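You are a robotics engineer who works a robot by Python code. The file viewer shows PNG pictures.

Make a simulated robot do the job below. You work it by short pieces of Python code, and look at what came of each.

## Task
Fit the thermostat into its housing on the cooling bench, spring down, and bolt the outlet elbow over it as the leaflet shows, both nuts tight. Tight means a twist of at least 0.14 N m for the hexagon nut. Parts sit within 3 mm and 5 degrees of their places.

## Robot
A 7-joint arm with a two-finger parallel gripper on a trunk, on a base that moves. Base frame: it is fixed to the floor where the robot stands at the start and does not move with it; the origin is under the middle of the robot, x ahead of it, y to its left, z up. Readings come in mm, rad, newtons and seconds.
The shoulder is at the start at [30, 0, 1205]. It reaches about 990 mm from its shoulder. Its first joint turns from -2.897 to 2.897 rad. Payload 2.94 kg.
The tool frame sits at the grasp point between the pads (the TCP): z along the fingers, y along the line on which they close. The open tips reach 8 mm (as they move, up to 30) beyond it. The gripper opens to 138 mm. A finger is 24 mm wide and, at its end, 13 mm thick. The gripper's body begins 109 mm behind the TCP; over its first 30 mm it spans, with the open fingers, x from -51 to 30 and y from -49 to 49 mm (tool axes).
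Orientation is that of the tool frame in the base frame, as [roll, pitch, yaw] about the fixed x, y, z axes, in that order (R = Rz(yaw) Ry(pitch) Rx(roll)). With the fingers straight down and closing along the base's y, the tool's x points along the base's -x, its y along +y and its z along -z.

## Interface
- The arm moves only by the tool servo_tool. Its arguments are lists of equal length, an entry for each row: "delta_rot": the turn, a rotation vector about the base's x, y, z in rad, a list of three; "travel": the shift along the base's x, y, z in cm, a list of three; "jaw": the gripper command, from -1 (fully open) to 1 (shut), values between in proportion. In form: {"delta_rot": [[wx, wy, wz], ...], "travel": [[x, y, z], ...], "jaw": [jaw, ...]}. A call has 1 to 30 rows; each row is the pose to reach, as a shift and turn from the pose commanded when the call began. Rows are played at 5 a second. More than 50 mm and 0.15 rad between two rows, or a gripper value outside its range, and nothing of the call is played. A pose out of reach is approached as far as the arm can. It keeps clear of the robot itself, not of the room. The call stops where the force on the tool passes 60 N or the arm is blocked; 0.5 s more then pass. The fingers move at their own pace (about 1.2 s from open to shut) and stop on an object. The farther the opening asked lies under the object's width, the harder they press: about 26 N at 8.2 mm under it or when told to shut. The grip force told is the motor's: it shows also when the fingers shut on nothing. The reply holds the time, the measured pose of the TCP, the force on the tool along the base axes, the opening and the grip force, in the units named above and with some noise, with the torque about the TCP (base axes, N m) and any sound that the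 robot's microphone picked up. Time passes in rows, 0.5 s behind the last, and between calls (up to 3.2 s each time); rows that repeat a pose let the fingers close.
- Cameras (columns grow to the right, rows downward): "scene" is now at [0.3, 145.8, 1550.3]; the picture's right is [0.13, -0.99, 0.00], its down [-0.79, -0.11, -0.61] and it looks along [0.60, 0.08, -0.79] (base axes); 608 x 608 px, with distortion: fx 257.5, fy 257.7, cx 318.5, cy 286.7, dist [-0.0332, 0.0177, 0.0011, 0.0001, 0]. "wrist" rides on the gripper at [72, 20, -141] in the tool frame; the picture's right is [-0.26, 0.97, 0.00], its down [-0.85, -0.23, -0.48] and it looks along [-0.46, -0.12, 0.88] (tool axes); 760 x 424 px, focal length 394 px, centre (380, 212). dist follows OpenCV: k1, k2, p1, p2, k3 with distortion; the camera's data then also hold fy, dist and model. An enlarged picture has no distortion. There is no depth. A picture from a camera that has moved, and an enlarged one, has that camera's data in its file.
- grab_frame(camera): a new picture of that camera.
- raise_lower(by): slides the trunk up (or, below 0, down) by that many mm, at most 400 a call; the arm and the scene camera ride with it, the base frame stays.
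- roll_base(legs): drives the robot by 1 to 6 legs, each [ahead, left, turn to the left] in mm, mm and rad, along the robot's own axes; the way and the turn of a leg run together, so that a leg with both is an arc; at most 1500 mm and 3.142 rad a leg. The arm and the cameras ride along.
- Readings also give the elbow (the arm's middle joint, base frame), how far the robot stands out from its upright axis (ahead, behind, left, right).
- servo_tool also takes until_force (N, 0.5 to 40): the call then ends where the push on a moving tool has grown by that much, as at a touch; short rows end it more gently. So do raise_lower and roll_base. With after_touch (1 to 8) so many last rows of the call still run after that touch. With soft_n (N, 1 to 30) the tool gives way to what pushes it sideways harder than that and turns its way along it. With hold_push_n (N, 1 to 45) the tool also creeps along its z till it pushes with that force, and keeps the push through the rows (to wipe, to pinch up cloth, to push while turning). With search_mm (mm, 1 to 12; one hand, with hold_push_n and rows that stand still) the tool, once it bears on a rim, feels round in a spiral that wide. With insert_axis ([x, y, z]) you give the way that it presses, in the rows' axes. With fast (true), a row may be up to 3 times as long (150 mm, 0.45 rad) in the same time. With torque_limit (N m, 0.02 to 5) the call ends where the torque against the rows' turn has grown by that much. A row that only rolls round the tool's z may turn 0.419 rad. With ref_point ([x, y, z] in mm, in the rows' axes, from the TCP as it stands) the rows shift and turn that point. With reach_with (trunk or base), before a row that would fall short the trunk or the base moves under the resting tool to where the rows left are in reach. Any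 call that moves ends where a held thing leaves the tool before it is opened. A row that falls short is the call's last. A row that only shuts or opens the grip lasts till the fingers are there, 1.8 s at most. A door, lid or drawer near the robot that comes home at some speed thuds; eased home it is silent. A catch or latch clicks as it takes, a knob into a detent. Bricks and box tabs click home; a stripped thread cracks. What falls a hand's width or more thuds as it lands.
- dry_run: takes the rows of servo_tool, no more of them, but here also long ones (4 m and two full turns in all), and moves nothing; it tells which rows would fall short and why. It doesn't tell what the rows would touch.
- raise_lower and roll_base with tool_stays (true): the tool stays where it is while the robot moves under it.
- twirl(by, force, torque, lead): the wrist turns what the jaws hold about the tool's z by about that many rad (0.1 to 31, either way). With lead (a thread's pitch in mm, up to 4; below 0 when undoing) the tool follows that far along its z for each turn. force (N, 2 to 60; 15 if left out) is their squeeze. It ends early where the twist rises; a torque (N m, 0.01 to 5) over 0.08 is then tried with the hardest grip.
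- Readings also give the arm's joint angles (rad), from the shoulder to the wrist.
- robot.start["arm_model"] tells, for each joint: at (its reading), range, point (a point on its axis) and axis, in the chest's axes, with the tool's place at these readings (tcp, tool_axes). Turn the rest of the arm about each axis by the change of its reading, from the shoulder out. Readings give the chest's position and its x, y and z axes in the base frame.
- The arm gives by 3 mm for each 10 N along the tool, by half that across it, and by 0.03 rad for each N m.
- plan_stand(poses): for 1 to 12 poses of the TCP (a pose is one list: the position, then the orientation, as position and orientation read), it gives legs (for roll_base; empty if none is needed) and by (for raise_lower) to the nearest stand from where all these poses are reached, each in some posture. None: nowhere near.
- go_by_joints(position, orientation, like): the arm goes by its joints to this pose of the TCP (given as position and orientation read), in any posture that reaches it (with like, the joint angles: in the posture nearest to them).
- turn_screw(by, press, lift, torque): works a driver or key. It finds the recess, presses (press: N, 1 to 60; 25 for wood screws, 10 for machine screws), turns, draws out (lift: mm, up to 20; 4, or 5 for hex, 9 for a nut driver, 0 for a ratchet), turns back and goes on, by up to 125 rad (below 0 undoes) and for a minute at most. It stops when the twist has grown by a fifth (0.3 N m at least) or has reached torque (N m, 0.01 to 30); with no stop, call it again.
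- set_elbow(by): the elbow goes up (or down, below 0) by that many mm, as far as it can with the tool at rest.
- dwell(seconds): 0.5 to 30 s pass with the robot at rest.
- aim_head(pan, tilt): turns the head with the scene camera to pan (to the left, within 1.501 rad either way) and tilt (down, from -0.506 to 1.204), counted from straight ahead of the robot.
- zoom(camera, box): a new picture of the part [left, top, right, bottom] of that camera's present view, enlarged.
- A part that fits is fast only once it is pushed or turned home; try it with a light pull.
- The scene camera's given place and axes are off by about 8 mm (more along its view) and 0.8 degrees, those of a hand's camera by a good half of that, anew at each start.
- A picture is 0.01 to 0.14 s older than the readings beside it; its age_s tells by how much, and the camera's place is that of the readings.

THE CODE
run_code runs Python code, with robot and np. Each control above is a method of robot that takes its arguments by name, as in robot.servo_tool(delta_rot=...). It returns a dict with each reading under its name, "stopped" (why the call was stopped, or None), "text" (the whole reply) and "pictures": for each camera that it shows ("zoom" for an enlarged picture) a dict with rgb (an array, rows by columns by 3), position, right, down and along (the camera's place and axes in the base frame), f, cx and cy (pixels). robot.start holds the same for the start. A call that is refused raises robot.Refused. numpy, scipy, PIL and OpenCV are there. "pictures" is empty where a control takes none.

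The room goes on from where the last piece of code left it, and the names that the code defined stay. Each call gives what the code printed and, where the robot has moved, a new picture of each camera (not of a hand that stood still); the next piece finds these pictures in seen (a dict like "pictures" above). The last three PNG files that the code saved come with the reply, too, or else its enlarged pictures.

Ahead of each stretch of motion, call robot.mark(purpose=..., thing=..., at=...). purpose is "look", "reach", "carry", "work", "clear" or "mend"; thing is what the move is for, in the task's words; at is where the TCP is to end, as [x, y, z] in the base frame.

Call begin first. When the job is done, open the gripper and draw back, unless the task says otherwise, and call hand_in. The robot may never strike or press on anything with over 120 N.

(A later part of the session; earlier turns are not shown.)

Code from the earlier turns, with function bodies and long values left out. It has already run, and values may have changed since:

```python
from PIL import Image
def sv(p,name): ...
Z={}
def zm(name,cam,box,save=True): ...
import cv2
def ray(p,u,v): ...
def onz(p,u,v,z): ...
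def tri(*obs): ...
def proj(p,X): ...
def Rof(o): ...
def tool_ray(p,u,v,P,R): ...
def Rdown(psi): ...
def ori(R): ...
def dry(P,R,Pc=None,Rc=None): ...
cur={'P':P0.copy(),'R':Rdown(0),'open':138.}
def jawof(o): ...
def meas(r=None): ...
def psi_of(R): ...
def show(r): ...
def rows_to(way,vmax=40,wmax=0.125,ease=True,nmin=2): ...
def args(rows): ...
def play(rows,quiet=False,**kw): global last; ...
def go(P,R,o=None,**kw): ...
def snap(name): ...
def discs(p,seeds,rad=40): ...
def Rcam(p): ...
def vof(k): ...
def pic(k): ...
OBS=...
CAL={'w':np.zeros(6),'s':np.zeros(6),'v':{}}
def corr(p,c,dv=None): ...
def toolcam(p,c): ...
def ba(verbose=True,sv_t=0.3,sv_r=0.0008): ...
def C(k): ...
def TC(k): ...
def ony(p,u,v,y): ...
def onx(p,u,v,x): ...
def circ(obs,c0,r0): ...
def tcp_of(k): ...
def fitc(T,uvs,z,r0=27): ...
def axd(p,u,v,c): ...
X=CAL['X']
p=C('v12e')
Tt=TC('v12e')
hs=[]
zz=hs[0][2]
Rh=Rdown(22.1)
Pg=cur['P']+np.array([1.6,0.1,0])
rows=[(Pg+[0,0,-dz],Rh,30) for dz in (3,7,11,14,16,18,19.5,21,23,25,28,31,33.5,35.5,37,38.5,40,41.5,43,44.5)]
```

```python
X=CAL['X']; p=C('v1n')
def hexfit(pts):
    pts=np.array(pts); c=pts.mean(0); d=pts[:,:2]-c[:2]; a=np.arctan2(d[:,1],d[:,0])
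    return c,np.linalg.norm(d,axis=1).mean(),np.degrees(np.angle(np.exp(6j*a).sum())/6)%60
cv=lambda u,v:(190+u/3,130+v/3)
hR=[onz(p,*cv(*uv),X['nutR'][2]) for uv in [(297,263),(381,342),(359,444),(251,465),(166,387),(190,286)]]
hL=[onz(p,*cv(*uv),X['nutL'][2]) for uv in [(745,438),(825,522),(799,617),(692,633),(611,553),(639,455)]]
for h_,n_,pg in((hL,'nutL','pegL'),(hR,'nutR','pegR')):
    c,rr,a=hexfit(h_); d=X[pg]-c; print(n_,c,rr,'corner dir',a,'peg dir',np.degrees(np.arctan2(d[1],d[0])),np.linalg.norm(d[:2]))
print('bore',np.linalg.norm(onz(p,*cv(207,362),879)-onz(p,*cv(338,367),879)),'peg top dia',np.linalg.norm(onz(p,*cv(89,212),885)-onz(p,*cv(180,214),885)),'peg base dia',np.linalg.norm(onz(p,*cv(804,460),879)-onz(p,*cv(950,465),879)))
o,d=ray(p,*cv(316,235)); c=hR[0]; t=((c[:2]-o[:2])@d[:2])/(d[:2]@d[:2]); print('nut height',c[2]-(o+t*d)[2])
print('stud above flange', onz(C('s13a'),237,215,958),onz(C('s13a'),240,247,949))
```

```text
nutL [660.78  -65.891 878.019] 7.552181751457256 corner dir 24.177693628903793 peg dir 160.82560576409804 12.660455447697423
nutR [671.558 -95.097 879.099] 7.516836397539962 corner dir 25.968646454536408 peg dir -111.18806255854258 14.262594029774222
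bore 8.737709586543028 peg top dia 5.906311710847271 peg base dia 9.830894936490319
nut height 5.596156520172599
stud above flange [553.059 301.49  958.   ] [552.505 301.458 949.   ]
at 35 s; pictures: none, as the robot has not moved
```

```python
cur['P']=np.array([Pg[0],Pg[1],997.3]);cur['R']=Rh
robot.mark(purpose='clear',thing='outlet elbow',at=[575,258,1050])
Pc=cur['P'].copy()
r=play([(Pc,Rh,68),(Pc+[0,0,6],Rh,70),(Pc+[0,0,25],Rh,70),(Pc+[1,-3,52],Rdown(24),70)])
snap('v14'); zm('v14e','wrist',[250,40,550,207])
robot.mark(purpose='reach',thing='first nut',at=[665,-69,901])
r=play(rows_to([([605,150,1050],Rdown(62),50),([660,-58,965],Rdown(138),24)],vmax=35,wmax=0.13))
snap('v15'); print(tcp_of('v15')[0]); zm('v15n','wrist',[290,50,490,162])
```

```text
t 36.3 P [ 574.7  257.2 1050.9] psi 23.98 zax [ 0.002  0.005 -1.   ] F [0.2, -0.6, 0.1] T [-0.03, 0.04, 0.02] open 70.0 grip 0.0 stop None q [-0.572, 0.761, -0.223, 1.265, 0.173, 1.129, -0.084]
t 40.6 P [659.7 -56.3 967.1] psi 138.23 zax [-0.003 -0.003 -1.   ] F [-0.5, 0.4, 0.0] T [0.05, 0.02, 0.01] open 24.0 grip 0.1 stop None q [0.183, 0.956, 0.178, 1.147, -0.169, 1.054, -2.407]
[660.007 -56.262 965.551]
at 41 s; pictures: scene, wrist, v14e.png, v15n.png
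```

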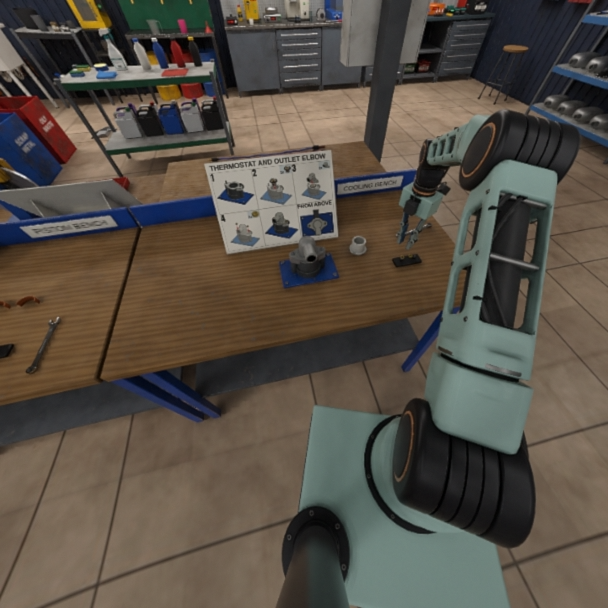

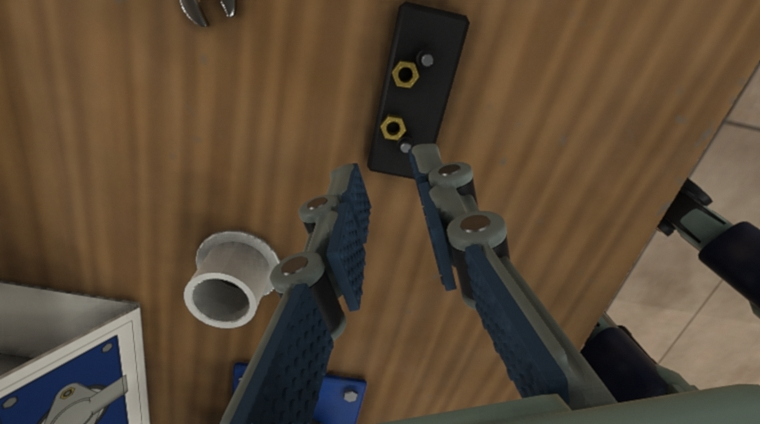

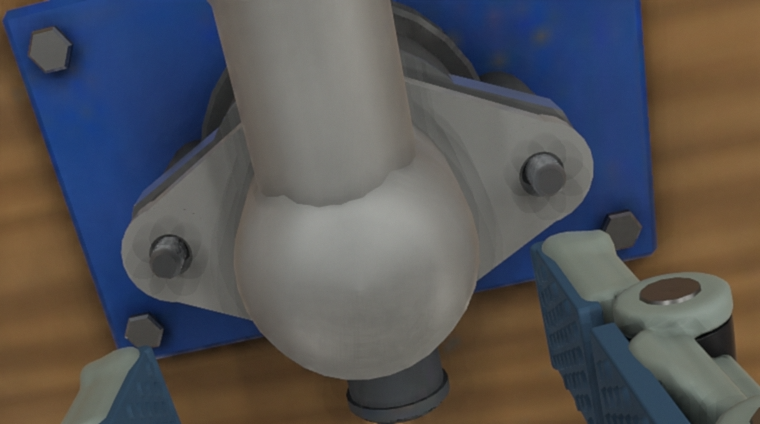

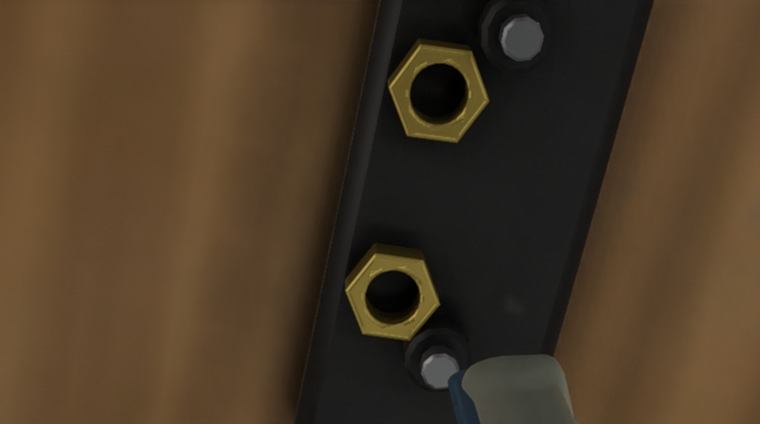

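```python
OBS['nutL'].append(('v15n',392.5,296));OBS['nutR'].append(('v15n',438.5,93.5));OBS['pegL'].append(('v15n',439,371));OBS['pegR'].append(('v15n',521.5,38))
OBS['studR'].append(('v14e',166,262));OBS['studL'].append(('v14e',546,178));OBS['br'].append(('v14e',49,50));OBS['tr'].append(('v14e',145,333))
ba()
X=CAL['X']
hL=[onz(C('v15n'),*uv,X['nutL'][2]) for uv in [(375,253),(422,259),(440,303),(409,340),(363,335),(345,291)]]
hR=[onz(C('v15n'),*uv,X['nutR'][2]) for uv in [(420,43),(471,50),(489,100),(458,142),(408,136),(388,88)]]
print(hexfit(hL),hexfit(hR))
```

```text
cost 63.442217625991134 
w [ 6.44  -7.786  3.666] [-2.962  2.248 -0.308] sd [1.37  1.012 0.884] [0.214 1.779 3.222] 
s [-10.726  -4.076  -5.812] [4.955 8.359 1.829] 
finger [ 13.064  13.498  12.925  14.578 -39.713] {28: np.float64(-8.59585702483473), 40: np.float64(-8.244634400590666), 80: np.float64(-11.492108865050309), 138: np.float64(-29.566223248618346)}
v0 [ 0.267 -0.031  0.781] [-0.121  0.183  0.045]
v1 [-0.378 -0.65  -1.397] [ 0.426 -0.368 -0.042]
v10 [-0.315 -0.715  0.282] [ 0.64  -0.414 -0.048]
v12 [-0.769  0.194  0.318] [-0.116 -0.319  0.147]
v14 [ 0.066 -0.017 -0.244] [0.008 0.008 0.116]
v15 [-0.995  0.076  0.168] [-0.072 -0.987 -0.075]
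v2 [-0.63  -0.596 -0.137] [ 0.034 -0.055 -0.287]
v3 [ 0.81  -0.142 -0.179] [0.186 0.815 0.131]
v5 [1.369 1.6   0.199] [-0.891  0.674  0.102]
v6 [0.15  0.108 0.032] [ 0.055  0.219 -0.061]
v7 [0.088 0.094 0.022] [-0.086  0.078  0.011]
v8 [-0.337  0.152  0.142] [-0.128 -0.15  -0.138]
v9 [ 0.447  0.147 -0.202] [-0.043  0.288  0.086]
nutL [660.802 -65.369 878.397] [0.342 0.357 3.72 ]
nutR [671.729 -94.29  878.604] [0.355 0.373 3.728]
pegL [648.993 -60.78  884.07 ] [0.331 0.353 3.717]
pegR [ 666.875 -107.469  884.768] [0.351 0.379 3.722]
bA [690.891 106.72  920.5  ] [0.277 0.316 3.723]
bB [682.691  98.344 920.051] [0.265 0.324 3.722]
bC [704.017  77.036 920.462] [0.269 0.309 3.727]
bD [712.522  85.674 920.353] [0.275 0.316 3.733]
studR [586.461 213.172 958.564] [0.187 0.256 3.706]
tr [643.5   197.238 871.639] [0.24  0.269 3.722]
br [555.642 163.506 870.847] [0.263 0.284 3.716]
bl [496.359 317.539 870.768] [0.253 0.309 3.746]
ring [ 871.815 -188.173  868.097] [2.038 0.668 4.185]
s13 [801.54  -90.694 866.183] [1.118 0.46  3.906]
ehR [398.464 429.525 866.134] [0.359 0.337 3.746]
studL [552.842 301.014 958.1  ] [0.224 0.367 3.719]
ehL [379.123 522.403 865.882] [0.46  0.542 3.807]
etop [389.839 475.484 923.283] [0.411 0.39  3.739]
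  res pegL nuts [-1.349 -2.027]
  res bB th [ 2.313 -0.146]
  res bB v3t [-1.94  0.1 ]
  res bD v2t [1.501 0.487]
  res studR v14e [-1.965  0.197]
  res tr v2b [-2.381 -0.783]
  res bl v1h [-0.213  2.   ]
  res ring sp [0.754 2.035]
  res ring wsp [-0.548  1.504]
  res studL v14e [1.931 0.411]
  res etop v10e [ 1.641 -0.82 ]
(array([660.634, -65.215, 878.397]), np.float64(7.515061680177261), np.float64(25.110993616345453)) (array([671.669, -94.363, 878.604]), np.float64(7.519606691467786), np.float64(26.054265361012032))
at 41 s; pictures: none, as the robot has not moved
```

```python
Rn=Rdown(145); Pn=np.array([660.7,-65.3,919])+5.5*Rn[:,0]
r=go(Pn,Rn,21,vmax=20)
snap('v16'); print(tcp_of('v16')[0],Pn); zm('v16n','wrist',[310,125,470,215]); zm('s16','scene',[385,230,429,274])
```

```text
t 41.9 P [663.  -67.  919.1] psi 144.99 zax [-0.001  0.    -1.   ] F [-0.5, 0.0, 0.0] T [-0.01, 0.02, 0.0] open 20.7 grip 0.0 stop None q [0.209, 1.044, 0.199, 1.127, -0.208, 0.99, -2.525]
[664.62  -67.45  919.304] [665.205 -68.455 919.   ]
at 42 s; pictures: scene, wrist, v16n.png, s16.png
```

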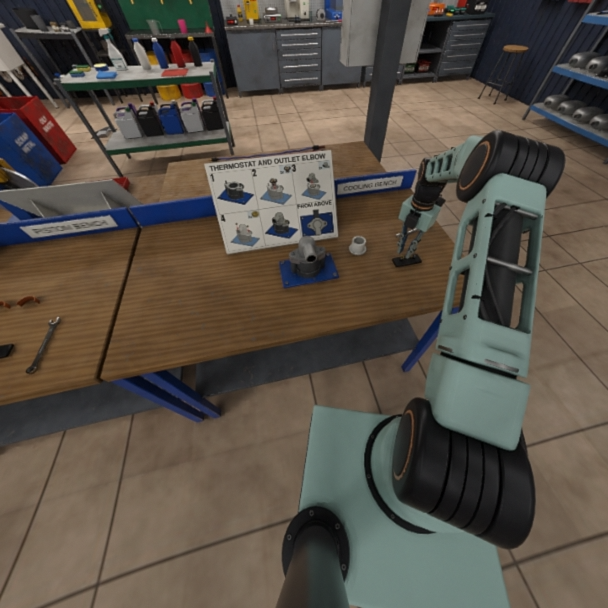

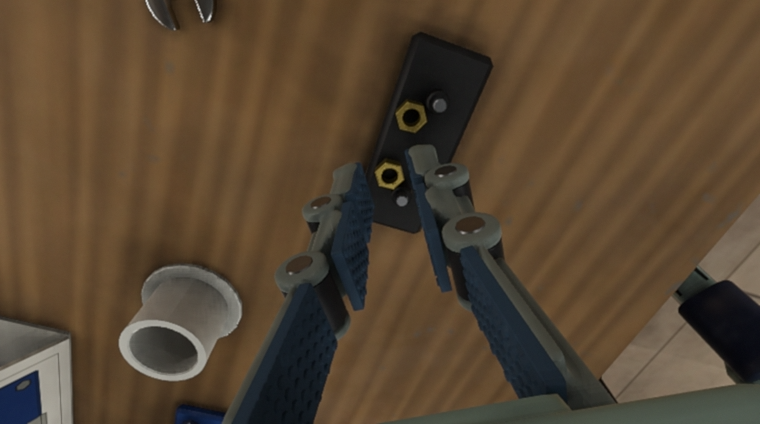

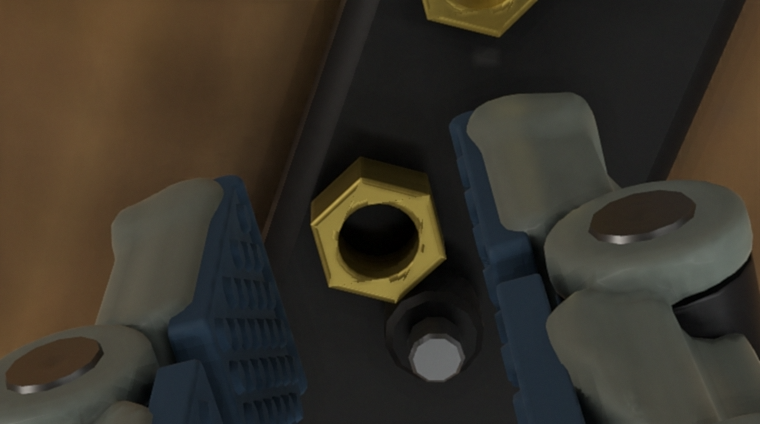

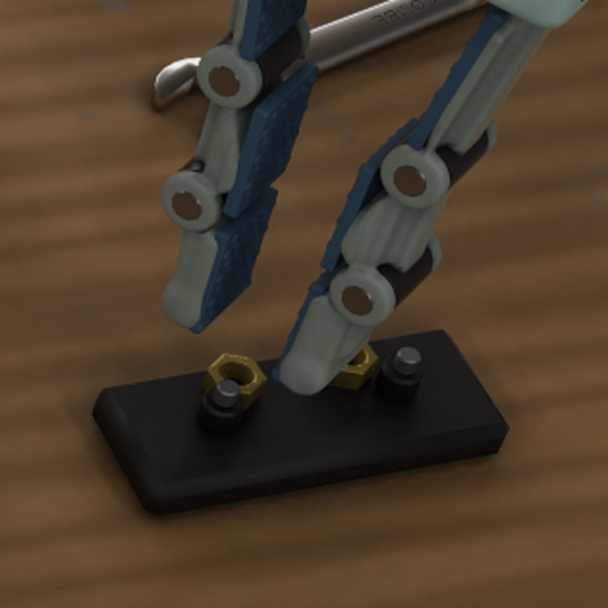

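```python
T=TC('v16n'); zz=919.3-878.4
hp=[onz(T,*uv,zz) for uv in [(361,177),(429,193),(446,258),(395,303),(330,287),(311,224)]]
print(np.array(hp),hexfit(hp)); print('peg',onz(T,437,358,zz-5.7),'other nut corner',onz(T,499,37,zz))
print('pads',onx(T,240,178,12),onx(T,450,122,12),ony(T,306,388,-10.5))
print('finger grey',[onz(T,u,v,27) for u,v in [(112,220),(200,180),(490,97),(575,93)]])
```

```text
[[  3.286  -0.585  40.9  ]
 [ -0.344   5.856  40.9  ]
 [ -8.041   5.8    40.9  ]
 [-11.727  -0.811  40.9  ]
 [ -8.024  -7.108  40.9  ]
 [ -0.427  -7.091  40.9  ]] (array([-4.213, -0.656, 40.9  ]), np.float64(7.509449052821342), np.float64(0.26245308819861424))
peg [-16.589   2.417  35.2  ] other nut corner [14.099 16.781 40.9  ]
pads [ 12.    -10.416  25.468] [12.    10.386 25.796] [-11.485 -10.5    25.326]
finger grey [array([ 10.6  , -24.053,  27.   ]), array([ 12.293, -14.466,  27.   ]), array([12.981, 14.596, 27.   ]), array([11.226, 22.451, 27.   ])]
at 42 s; pictures: none, as the robot has not moved
```

```python
Pg=cur['P']+Rn@np.array([0.5,-0.6,0])
rows=[(Pg+[0,0,-dz],Rn,21) for dz in (4,9,13,16,17.5,18.5,19.3,20.1,20.9,21.7,22.5,23.3)]
r=play(rows,until_force=2.5)
snap('v17'); print(tcp_of('v17')[0],Pg); zm('v17n','wrist',[310,135,470,225]); zm('s17','scene',[385,235,429,279])
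```

```text
time: 44.2
position: [663.2, -67.1, 900.8]
orientation: [3.141, -0.001, -0.611]
contact_force: [0.3, 0.7, 0.6]
torque: [-0.01, -0.02, -0.01]
opening: 20.7
grip_force: 0.1
joint angles: [0.208, 1.075, 0.197, 1.119, -0.213, 0.967, -2.522]
elbow: [356.9, -61.4, 1344.5]
joints allow a turn about the tool's z of: [6.109, -0.698]
trunk travel left (down, up): [-423.0, 31.0]
robot x, y, heading: [1.0, -1.8, -0.005]
stands out: [734.0, 283.0, 283.0, 283.0]
chest position: [-0.8, 0.0, 1202.8]
chest axes: [[1.0, 0.0, 0.0001], [0.0, 1.0, 0.0], [-0.0001, 0.0, 1.0]]
head pan, tilt: [0.133, 0.916]
stopped in row 9: the force on the tool changed by as much as was asked; the commanded pose now lies on the row's line, as far along as the tool got
t 44.2 P [663.2 -67.1 900.8] psi 144.99 zax [ 0.    -0.001 -1.   ] F [0.3, 0.7, 0.6] T [-0.01, -0.02, -0.01] open 20.7 grip 0.1 stop stopped in row 9: the force on the tool changed by as much as was asked; the commanded pose now lies on the row's line, as far along as the tool got q [0.208, 1.075, 0.197, 1.119, -0.213, 0.967, -2.522]
[664.394 -68.652 901.551] [665.959 -68.25  919.   ]
at 44 s; pictures: scene, wrist, v17n.png, s17.png
```

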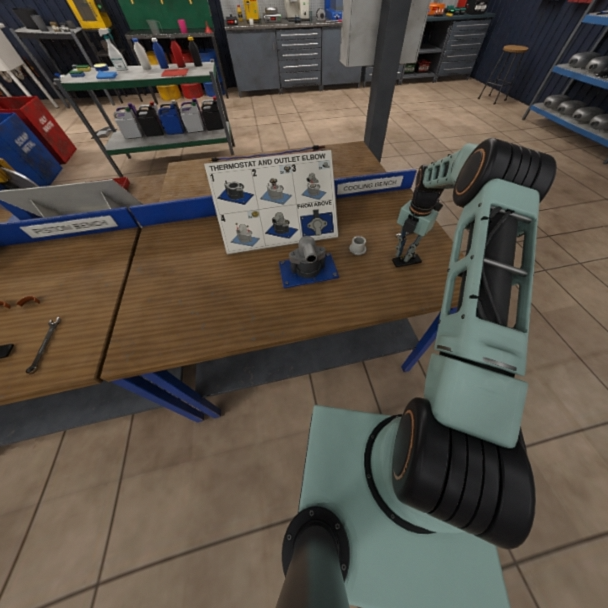

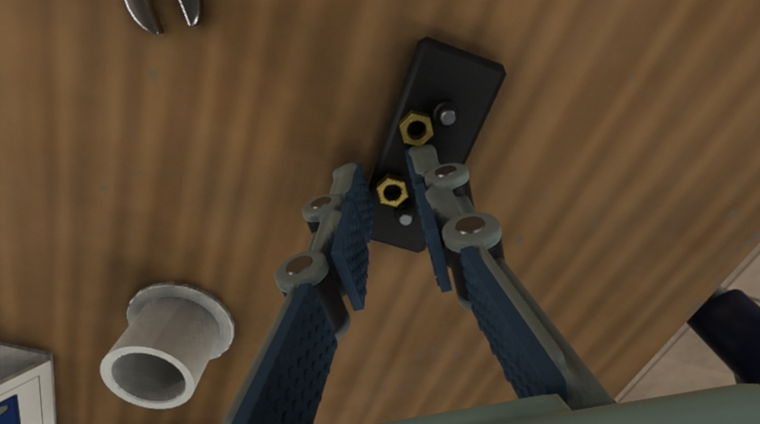

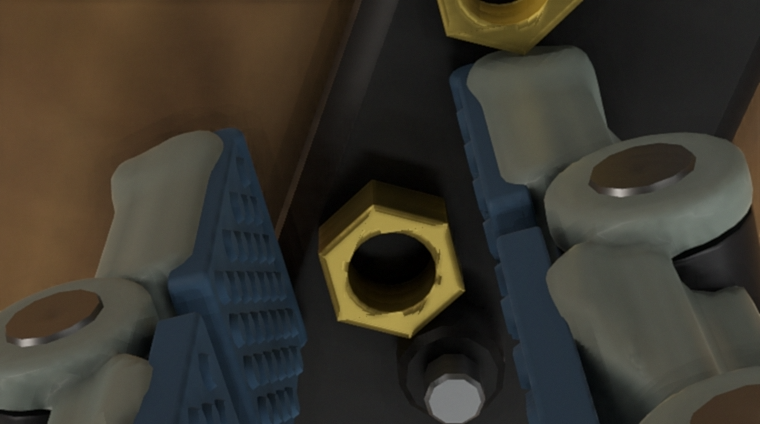

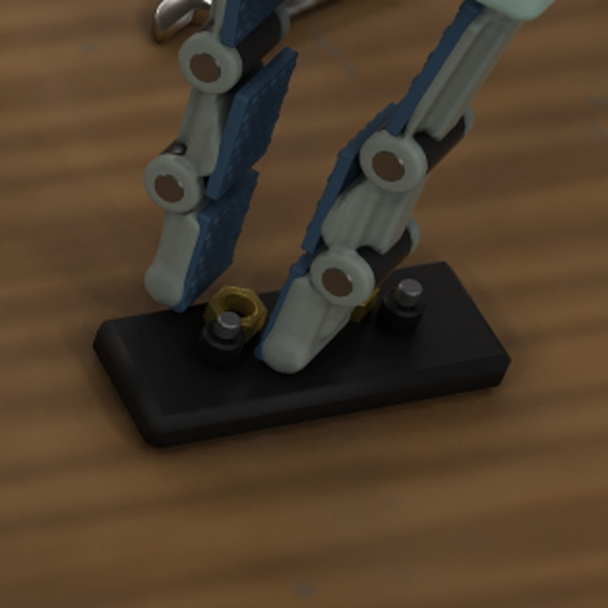

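```python
T=TC('v17n')
for zz in (22,22.8,23.6):
    hp=[onz(T,*uv,zz) for uv in [(373,204),(449,222),(466,291),(410,339),(337,321),(319,254)]]; print(hexfit(hp))
cur['P']=np.array([Pg[0],Pg[1],901.0]);cur['R']=Rn
Pg=cur['P']+[0,0,1.2]
r=play([(Pg,Rn,21),(Pg,Rn,12),(Pg,Rn,0),(Pg,Rn,0)])
snap('v18'); print(tcp_of('v18')[0],Pg); zm('v18n','wrist',[310,135,470,225]);
```

```text
(array([-4.832,  0.242, 22.   ]), np.float64(7.546569803632444), np.float64(0.767145993235936))
(array([-5.202,  0.164, 22.8  ]), np.float64(7.5832166845760645), np.float64(0.7671459932359392))
(array([-5.573,  0.086, 23.6  ]), np.float64(7.619863565519686), np.float64(0.7671459932359305))
t 45.5 P [664.2 -67.6 902.6] psi 144.99 zax [ 0.    -0.001 -1.   ] F [-0.6, 0.6, 0.5] T [0.04, 0.03, -0.03] open 13.1 grip 22.0 stop None q [0.208, 1.073, 0.197, 1.119, -0.213, 0.969, -2.522]
[665.006 -67.177 901.72 ] [665.959 -68.25  902.2  ]
at 46 s; pictures: scene, wrist, v18n.png
```

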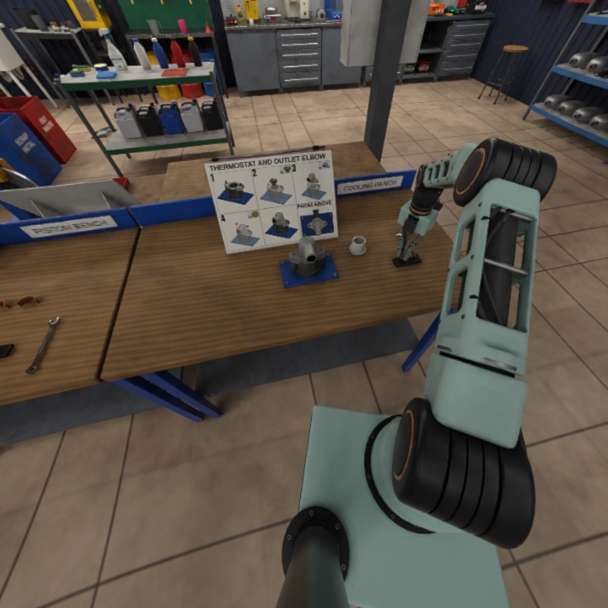

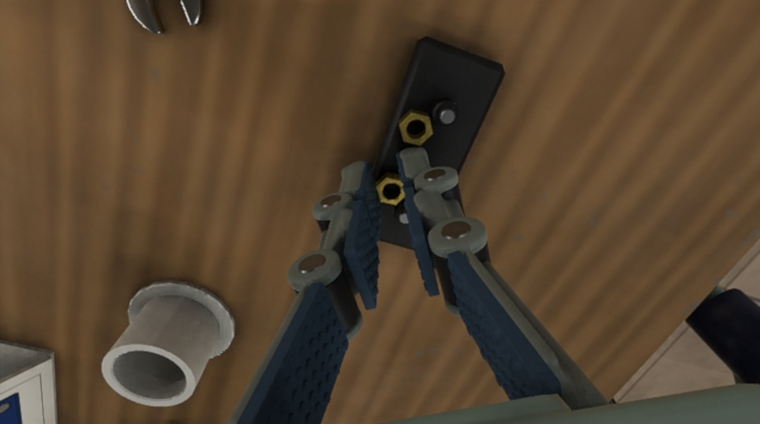

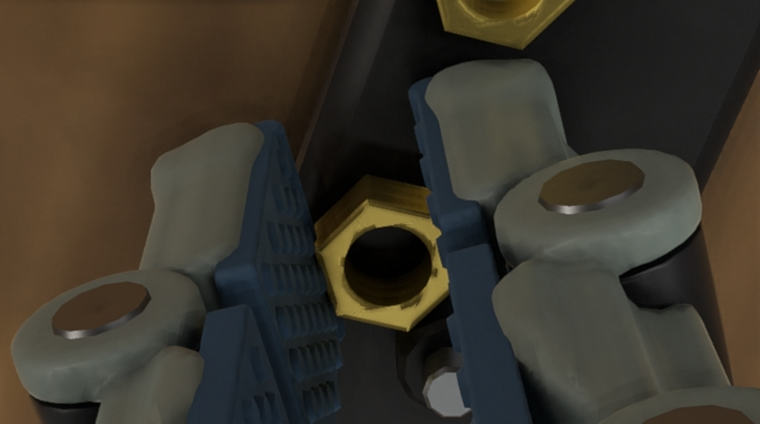

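```python
robot.mark(purpose='carry',thing='first nut',at=[590,210,988])
X=CAL['X']; sR=X['studR'].copy(); sL=X['studL'].copy()
Rs=Rdown(141); Ps=np.r_[sR[:2],1022]+5*Rs[:,0]
Pg=cur['P'].copy()
rows=[(Pg+[0,0,dz],Rn,0) for dz in (4,14,30)]
save=dict(cur); cur['P']=rows[-1][0]
rows2=rows_to([(Pg+[-8,25,75],Rdown(144),0),([615,120,1025],Rdown(142),0),(Ps,Rs,0)],vmax=35)
cur.update(save)
r=play(rows+rows2)
snap('v19'); print(tcp_of('v19')[0],Ps); zm('v19n','wrist',[310,125,470,215]);zm('s19','scene',[295,215,345,265])
```

```text
t 48.9 P [ 588.5  209.2 1020. ] psi 141.15 zax [-0.     0.001 -1.   ] F [0.2, 0.4, -0.8] T [0.0, 0.01, 0.03] open 13.1 grip 22.6 stop None q [-0.204, 0.785, 0.253, 1.319, -0.204, 1.063, -1.977]
[ 588.256  208.639 1021.291] [ 590.346  210.025 1022.   ]
at 49 s; pictures: scene, wrist, v19n.png, s19.png
```

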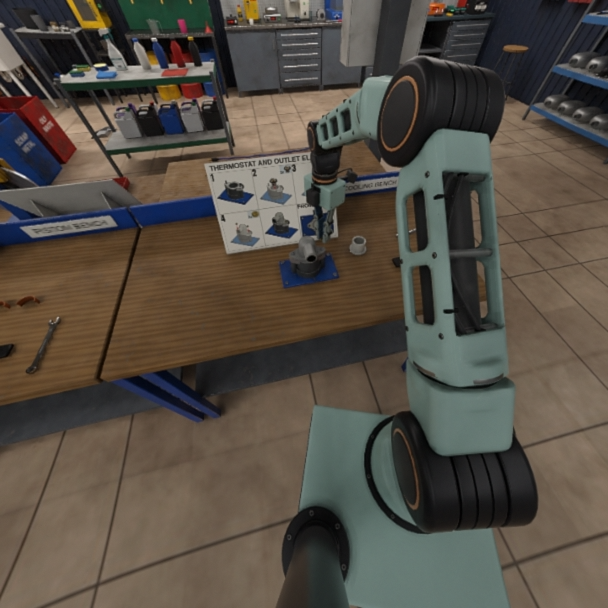

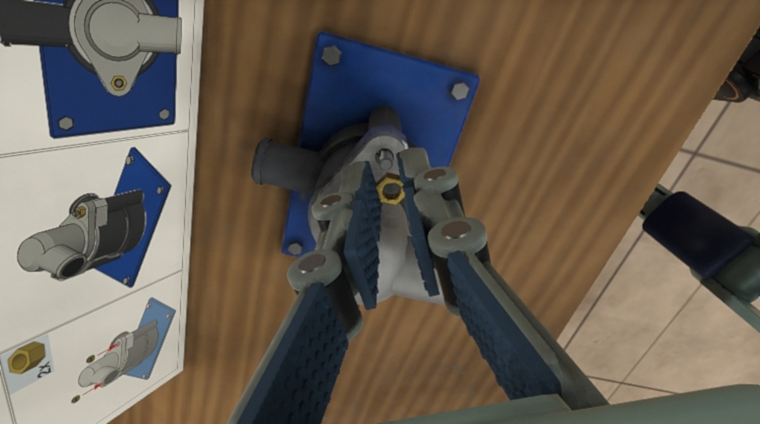

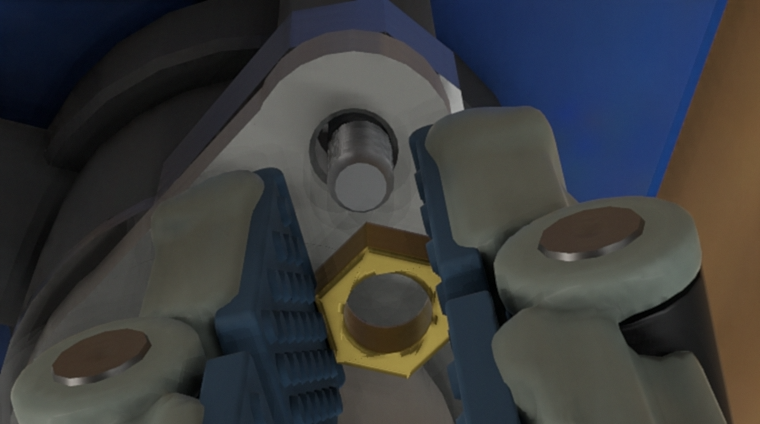

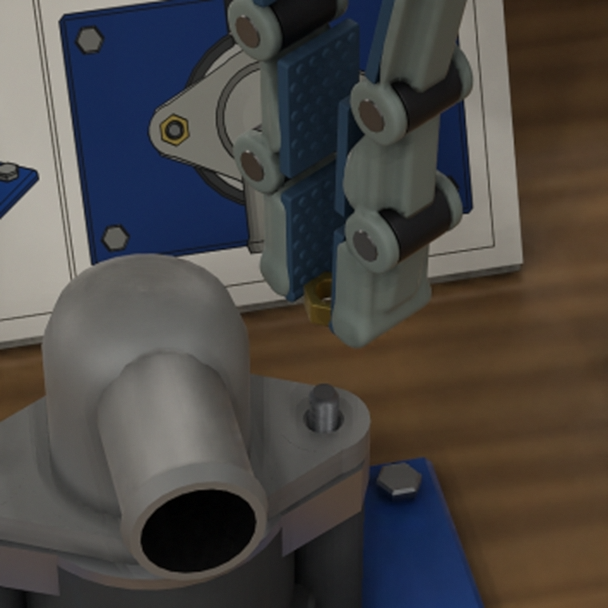

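```python
T=TC('v19n')
for zz in (22.5,23.3,24):
    hp=[onz(T,*uv,zz) for uv in [(369,247),(407,378),(335,361),(316,297)]]; c=(hp[0]+hp[1])/2; print(zz,c,[np.linalg.norm(h-c) for h in hp])
for zz in (61.5,62.5,63.5): print(onz(T,361,187,zz), onz(T,354,146,zz+9.3))
top=onz(T,369,247,23.3); o,d=ray(T,366,222); t=((top[:2]-o[:2])@d[:2])/(d[:2]@d[:2]); print('corner bottom',top,o+t*d)
zm('v19b','wrist',[300,30,490,136])
```

```text
22.5 [-4.34  -0.019 22.5  ] [np.float64(7.338937368016028), np.float64(7.338937368016028), np.float64(7.369189436319142), np.float64(7.303905864598139)]
23.3 [-4.707 -0.098 23.3  ] [np.float64(7.374468127521282), np.float64(7.374468127521282), np.float64(7.40486665830385), np.float64(7.339267022448456)]
24 [-5.027 -0.167 24.   ] [np.float64(7.405557542088372), np.float64(7.405557542088372), np.float64(7.436084227540464), np.float64(7.370208035567483)]
[-5.555 -2.799 61.5  ] [-3.732 -3.107 70.8  ]
[-5.932 -2.892 62.5  ] [-4.084 -3.198 71.8  ]
[-6.308 -2.986 63.5  ] [-4.436 -3.289 72.8  ]
corner bottom [ 2.668 -0.097 23.3  ] [ 2.72  -0.315 29.663]
at 49 s; pictures: v19b.png
```

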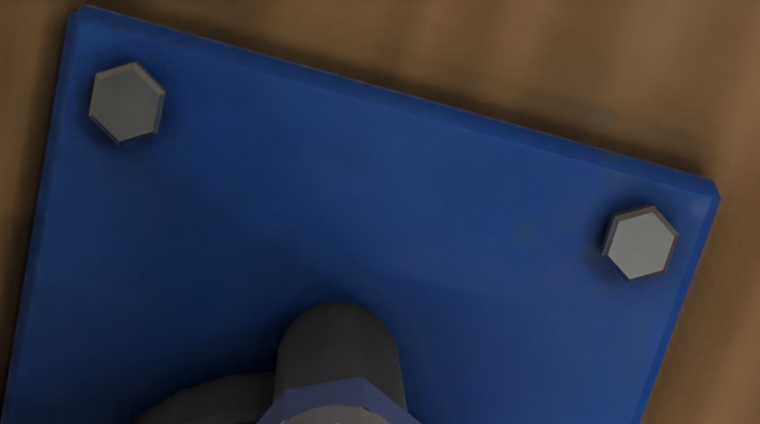

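```python
OBS['studR'].append(('v19n',361,187));OBS['tr'].append(('v19b',126,102));OBS['br'].append(('v19b',642,244))
Pg=cur['P']+Rs@np.array([-1.2,-2.7,28.5])
r=play([(cur['P']+Rs@np.array(d),Rs,0) for d in ([-0.6,-1.4,6],[-1.2,-2.7,15],[-1.2,-2.7,23],[-1.2,-2.7,27],[-1.2,-2.7,28.5])])
snap('v20'); print(tcp_of('v20')[0],Pg); zm('v20n','wrist',[335,152,445,214]);zm('s20','scene',[308,232,338,262]); zm('v20b','wrist',[290,20,510,143])
```

```text
t 50.3 P [589.1 213.5 993.6] psi 141.15 zax [-0.     0.001 -1.   ] F [-0.2, -1.0, 0.0] T [0.0, 0.03, -0.03] open 13.1 grip 21.8 stop None q [-0.23, 0.826, 0.218, 1.323, -0.187, 1.014, -1.984]
[590.307 212.495 994.756] [591.113 212.879 993.5  ]
at 50 s; pictures: scene, wrist, v20n.png, s20.png, v20b.png
```

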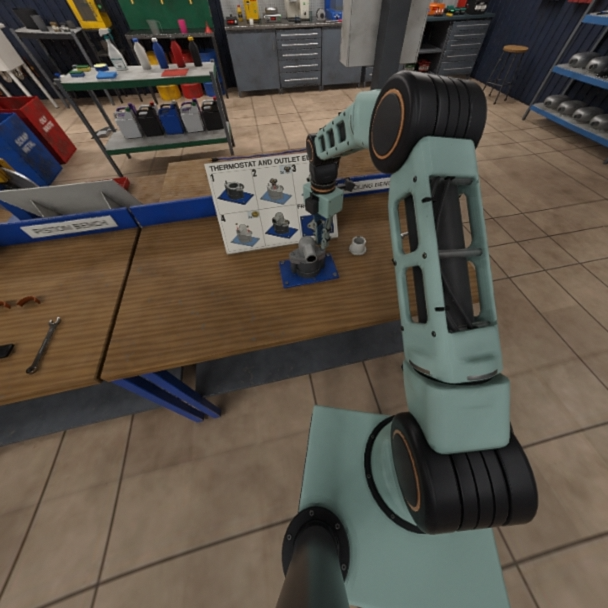

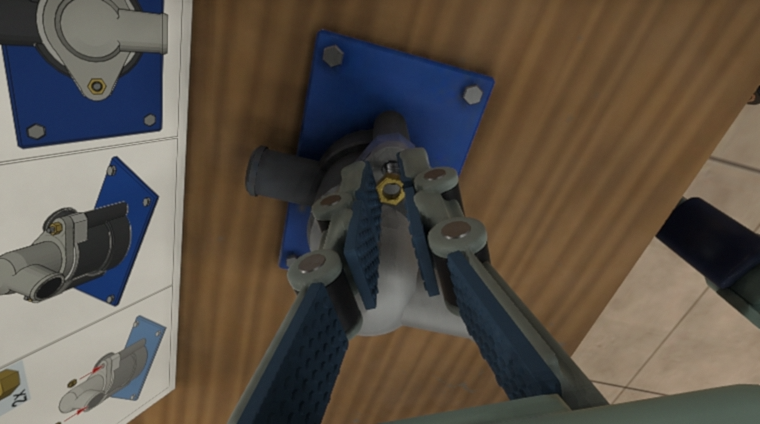

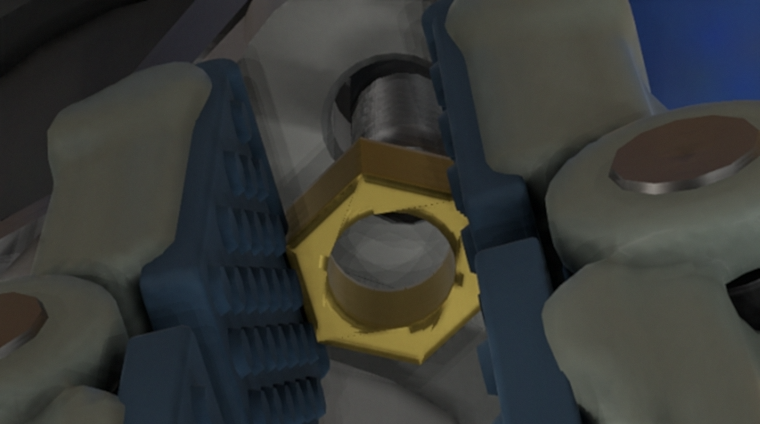

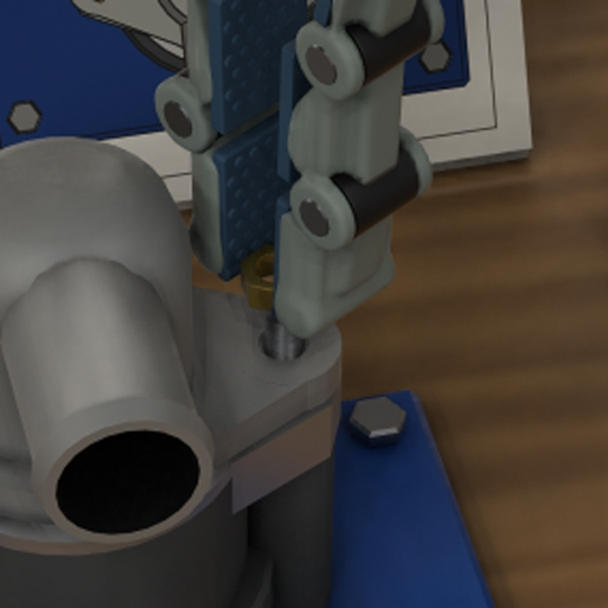

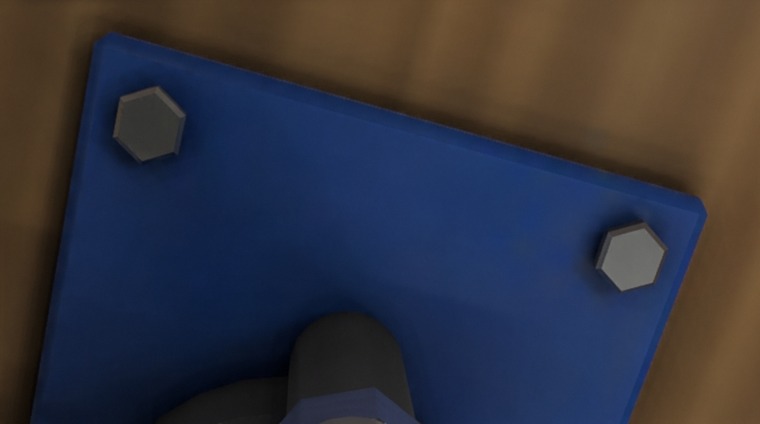

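```python
OBS['tr'].append(('v20b',148,124));OBS['br'].append(('v20b',633,259))
ba(verbose=False); X=CAL['X']
def totool(k,Xw):
    pc=C(k); Tt=TC(k); return Tt['position']+Rcam(Tt)@Rcam(pc).T@(np.array(Xw)-pc['position'])
print('stud v19',totool('v19n',X['studR']),'v20',totool('v20n',X['studR']))
T=TC('v20n'); s=totool('v20n',X['studR'])
print('hole',fitc(T,[(321,120),(335,82),(365,61),(400,53),(430,60),(330,158)],s[2]+9.3,5.4), 'v19',fitc(TC('v19n'),[(309,147),(322,118),(355,107),(385,118),(398,146),(322,181)],totool('v19n',X['studR'])[2]+9.3,5.4))
hp=[onz(T,*uv,23.3) for uv in [(362,175),(420,364),(314,340),(288,249)]]; print('nut',(hp[0]+hp[1])/2)
print('stud left edge',[onz(T,352,125,z) for z in (s[2]+5,s[2]+7,s[2]+9)])
img=Z['v20n']['rgb'].copy()
for dz in (0,1,5,9.3):
    pts=np.array([proj(T,s+[(3 if dz==0 else 4)*np.cos(a),(3 if dz==0 else 4)*np.sin(a),dz]) for a in np.linspace(0,6.283,40)])
    cv2.polylines(img,[pts.round().astype(np.int32)],True,(255,0,0),1)
Image.fromarray(img).save('a.png')
```

```text
cost 75.6863370688221 
w [ 6.838 -7.498  3.862] [-2.976  2.342 -0.468] sd [1.287 0.955 0.872] [0.211 1.778 3.225] 
s [-10.968  -3.646  -5.674] [4.483 7.991 2.146] 
finger [ 13.028  13.551  12.869  14.641 -39.722] {28: np.float64(-8.56487568390988), 40: np.float64(-8.244615356997029), 80: np.float64(-11.521774284716692), 138: np.float64(-29.636112967176853)}
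v0 [ 0.401 -0.055  0.742] [-0.139  0.174  0.093]
v1 [-0.199 -0.76  -1.253] [ 0.472 -0.285 -0.005]
v10 [-0.352 -0.656  0.28 ] [ 0.575 -0.452 -0.04 ]
v12 [-0.862  0.291  0.031] [-0.162 -0.376  0.164]
v14 [ 0.036  0.028 -0.276] [-0.004  0.011  0.144]
v15 [-0.879  0.142  0.167] [-0.112 -0.753 -0.062]
v19 [-0.676 -0.92   0.063] [ 0.552 -0.717 -0.488]
v2 [-0.312 -0.462 -0.089] [-0.002  0.035 -0.157]
v20 [-0.408 -0.281  0.182] [ 0.121 -0.22  -0.086]
v3 [ 0.915 -0.016 -0.13 ] [0.108 0.99  0.169]
v5 [1.647 1.88  0.063] [-1.045  0.845  0.182]
v6 [0.254 0.164 0.107] [-0.02   0.369 -0.017]
v7 [0.273 0.193 0.048] [-0.182  0.254  0.038]
v8 [-0.084  0.266  0.187] [-0.218  0.032 -0.13 ]
v9 [ 0.515  0.255 -0.209] [-0.086  0.324  0.113]
nutL [660.729 -65.199 878.546] [0.339 0.335 3.723]
nutR [671.655 -94.123 878.741] [0.352 0.348 3.732]
pegL [648.919 -60.609 884.22 ] [0.329 0.331 3.721]
pegR [ 666.801 -107.304  884.908] [0.348 0.353 3.726]
bA [690.774 106.838 920.699] [0.27  0.303 3.725]
bB [682.568  98.458 920.255] [0.258 0.312 3.725]
bC [703.898  77.153 920.65 ] [0.262 0.295 3.729]
bD [712.404  85.791 920.538] [0.268 0.303 3.736]
studR [586.29  213.306 958.983] [0.181 0.234 3.703]
tr [643.345 197.306 871.868] [0.22  0.243 3.724]
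br [555.259 163.662 871.7  ] [0.218 0.237 3.713]
bl [496.206 317.516 871.134] [0.242 0.304 3.745]
ring [ 871.559 -187.987  868.304] [1.997 0.638 4.174]
s13 [801.331 -90.534 866.41 ] [1.101 0.44  3.904]
ehR [398.489 429.435 866.542] [0.355 0.341 3.745]
studL [552.704 301.059 958.464] [0.222 0.361 3.72 ]
ehL [379.204 522.242 866.261] [0.456 0.541 3.805]
etop [389.896 475.385 923.629] [0.407 0.395 3.74 ]
stud v19 [-5.398 -2.654 61.746] v20 [-3.865  1.736 35.659]
hole (array([-3.113,  1.178,  5.647]), np.float64(0.07427929390367183)) v19 (array([-4.281, -3.275,  5.485]), np.float64(0.08909238181359047))
nut [-4.763 -0.107 23.3  ]
stud left edge [array([-0.574, -1.608, 40.659]), array([-1.358, -1.803, 42.659]), array([-2.142, -1.997, 44.659])]
at 50 s; pictures: a.png
```

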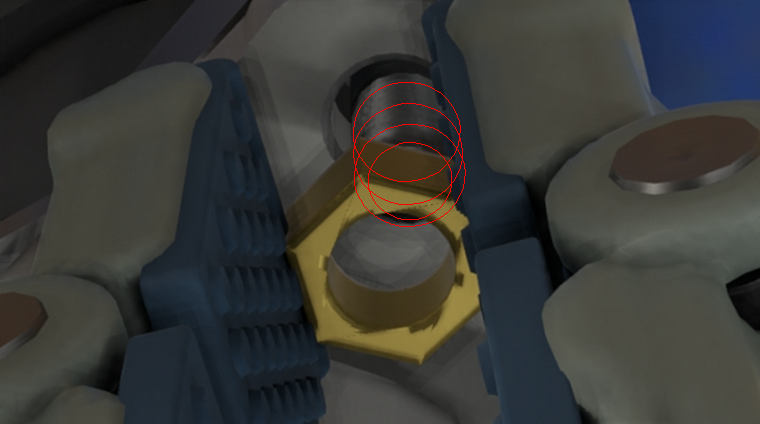

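```python
r=play([(cur['P']+Rs@np.array(d),Rs,0) for d in ([0.3,1.0,1.5],[0.5,1.7,3.2],[0.5,1.7,4.2])])
snap('v21'); print(tcp_of('v21')[0],cur['P']); zm('v21b','wrist',[290,20,510,143]); zm('v21n','wrist',[335,152,445,214]);zm('s21','scene',[308,232,338,262]); 
```

```text
t 51.1 P [589.2 211.5 990.7] psi 141.15 zax [-0.     0.001 -1.   ] F [-0.1, 0.1, 0.2] T [0.02, 0.0, -0.01] open 13.1 grip 22.2 stop None q [-0.229, 0.833, 0.218, 1.325, -0.188, 1.005, -1.984]
[589.521 211.332 989.923] [590.432 211.243 989.3  ]
at 51 s; pictures: scene, wrist, v21b.png, v21n.png, s21.png
```

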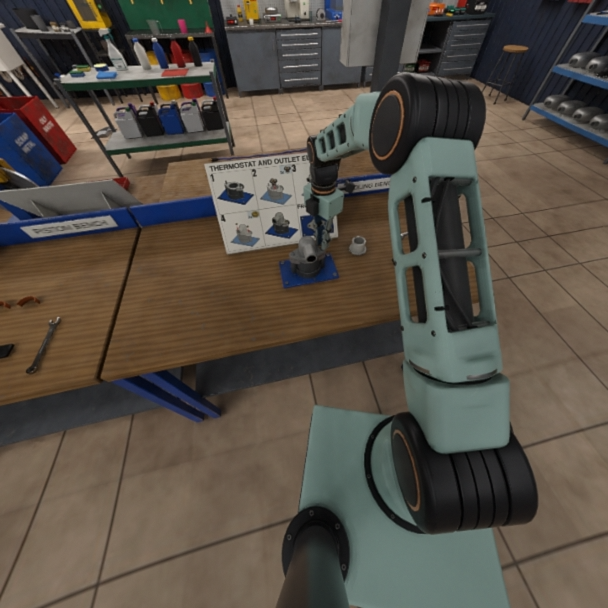

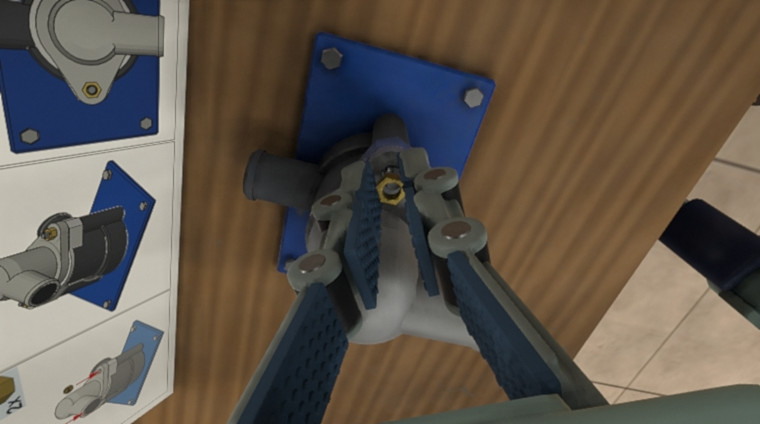

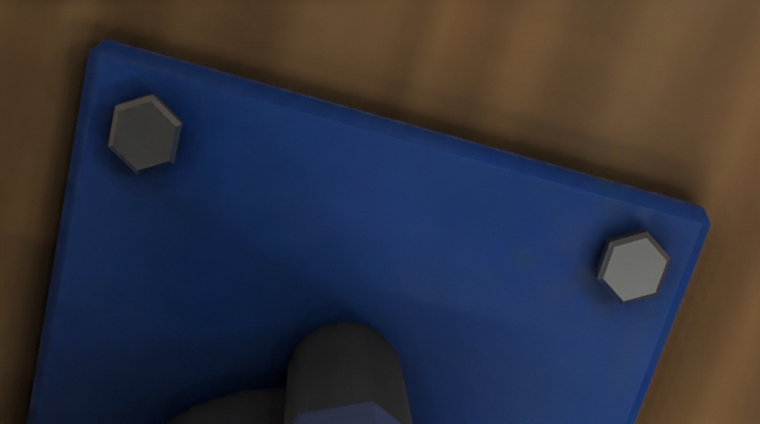

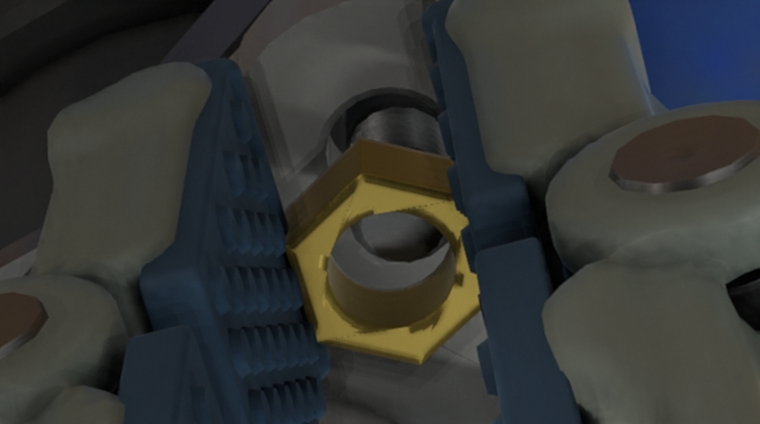

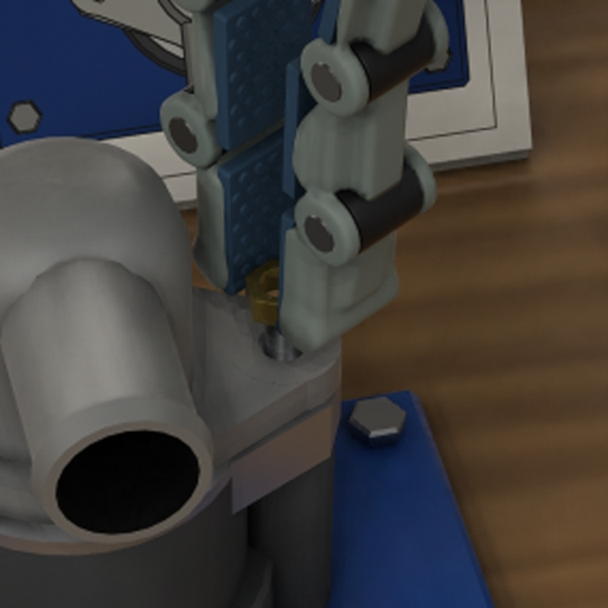

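```python
OBS['tr'].append(('v21b',143,133));OBS['br'].append(('v21b',636,268))
import io,contextlib
def qba():
    with contextlib.redirect_stdout(io.StringIO()): ba(verbose=False)
qba(); X=CAL['X']
s=totool('v21n',X['studR']); print(s); T=TC('v21n')
print('hole',fitc(T,[(326,150),(336,116),(362,95),(395,87),(428,93)],s[2]+9.3,5.4))
print('stud top',fitc(T,[(360,232),(380,249),(405,251),(428,238),(437,222)],s[2],3), 'chamfer',fitc(T,[(352,228),(365,250),(400,262),(430,253),(446,235)],s[2]+1,4))
img=Z['v21n']['rgb'].copy()
for dz in (0,1,9.3):
    pts=np.array([proj(T,s+[(3 if dz==0 else 4)*np.cos(a),(3 if dz==0 else 4)*np.sin(a),dz]) for a in np.linspace(0,6.283,40)])
    cv2.polylines(img,[pts.round().astype(np.int32)],True,(255,0,0),1)
Image.fromarray(np.vstack([cv2.resize(np.clip(i[60:330,230:560]*1.6,0,255).astype(np.uint8),None,fx=2,fy=2) for i in (img,Z['v21n']['rgb'])])).save('a.png')
```

```text
[-4.376  0.875 30.683]
hole (array([-3.16 ,  0.968,  5.111]), np.float64(0.07270435679857545))
stud top (array([-3.94 ,  0.63 ,  2.904]), np.float64(0.012190208441503092)) chamfer (array([-4.637,  0.748,  3.538]), np.float64(0.03629283048524412))
at 51 s; pictures: a.png
```

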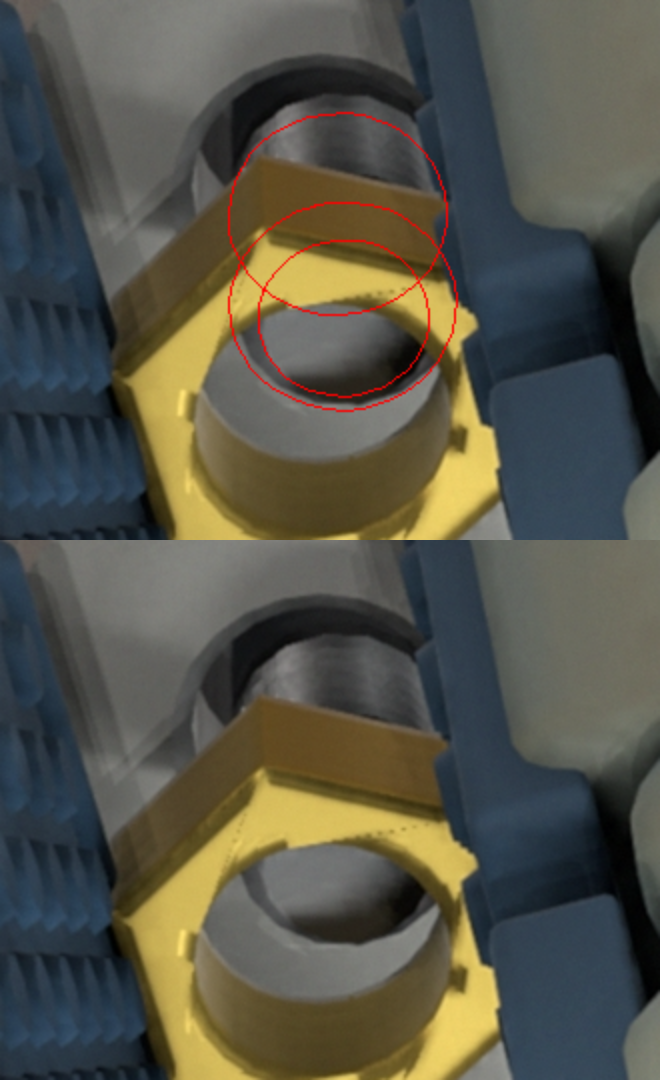

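```python
Pc=cur['P']+Rs@np.array([0.6,0.9,0])
rows=[(Pc+[0,0,-dz],Rs,0) for dz in (0.3,0.9,1.5,2.1,2.7,3.3,3.9,4.5,5.1,5.7,6.3)]
r=play(rows,until_force=4)
snap('v22'); print(tcp_of('v22')[0],Pc); zm('v22b','wrist',[290,20,510,143]); zm('v22n','wrist',[335,152,445,214]);zm('s22','scene',[308,232,338,262]); 
```

```text
t 53.5 P [588.9 212.  984.9] psi 141.15 zax [-0.     0.001 -1.   ] F [-0.3, 1.1, 0.4] T [0.04, 0.0, -0.02] open 13.1 grip 22.3 stop None q [-0.227, 0.836, 0.218, 1.333, -0.19, 0.991, -1.986]
[590.681 209.09  983.206] [590.332 210.166 989.3  ]
at 54 s; pictures: scene, wrist, v22b.png, v22n.png, s22.png
```

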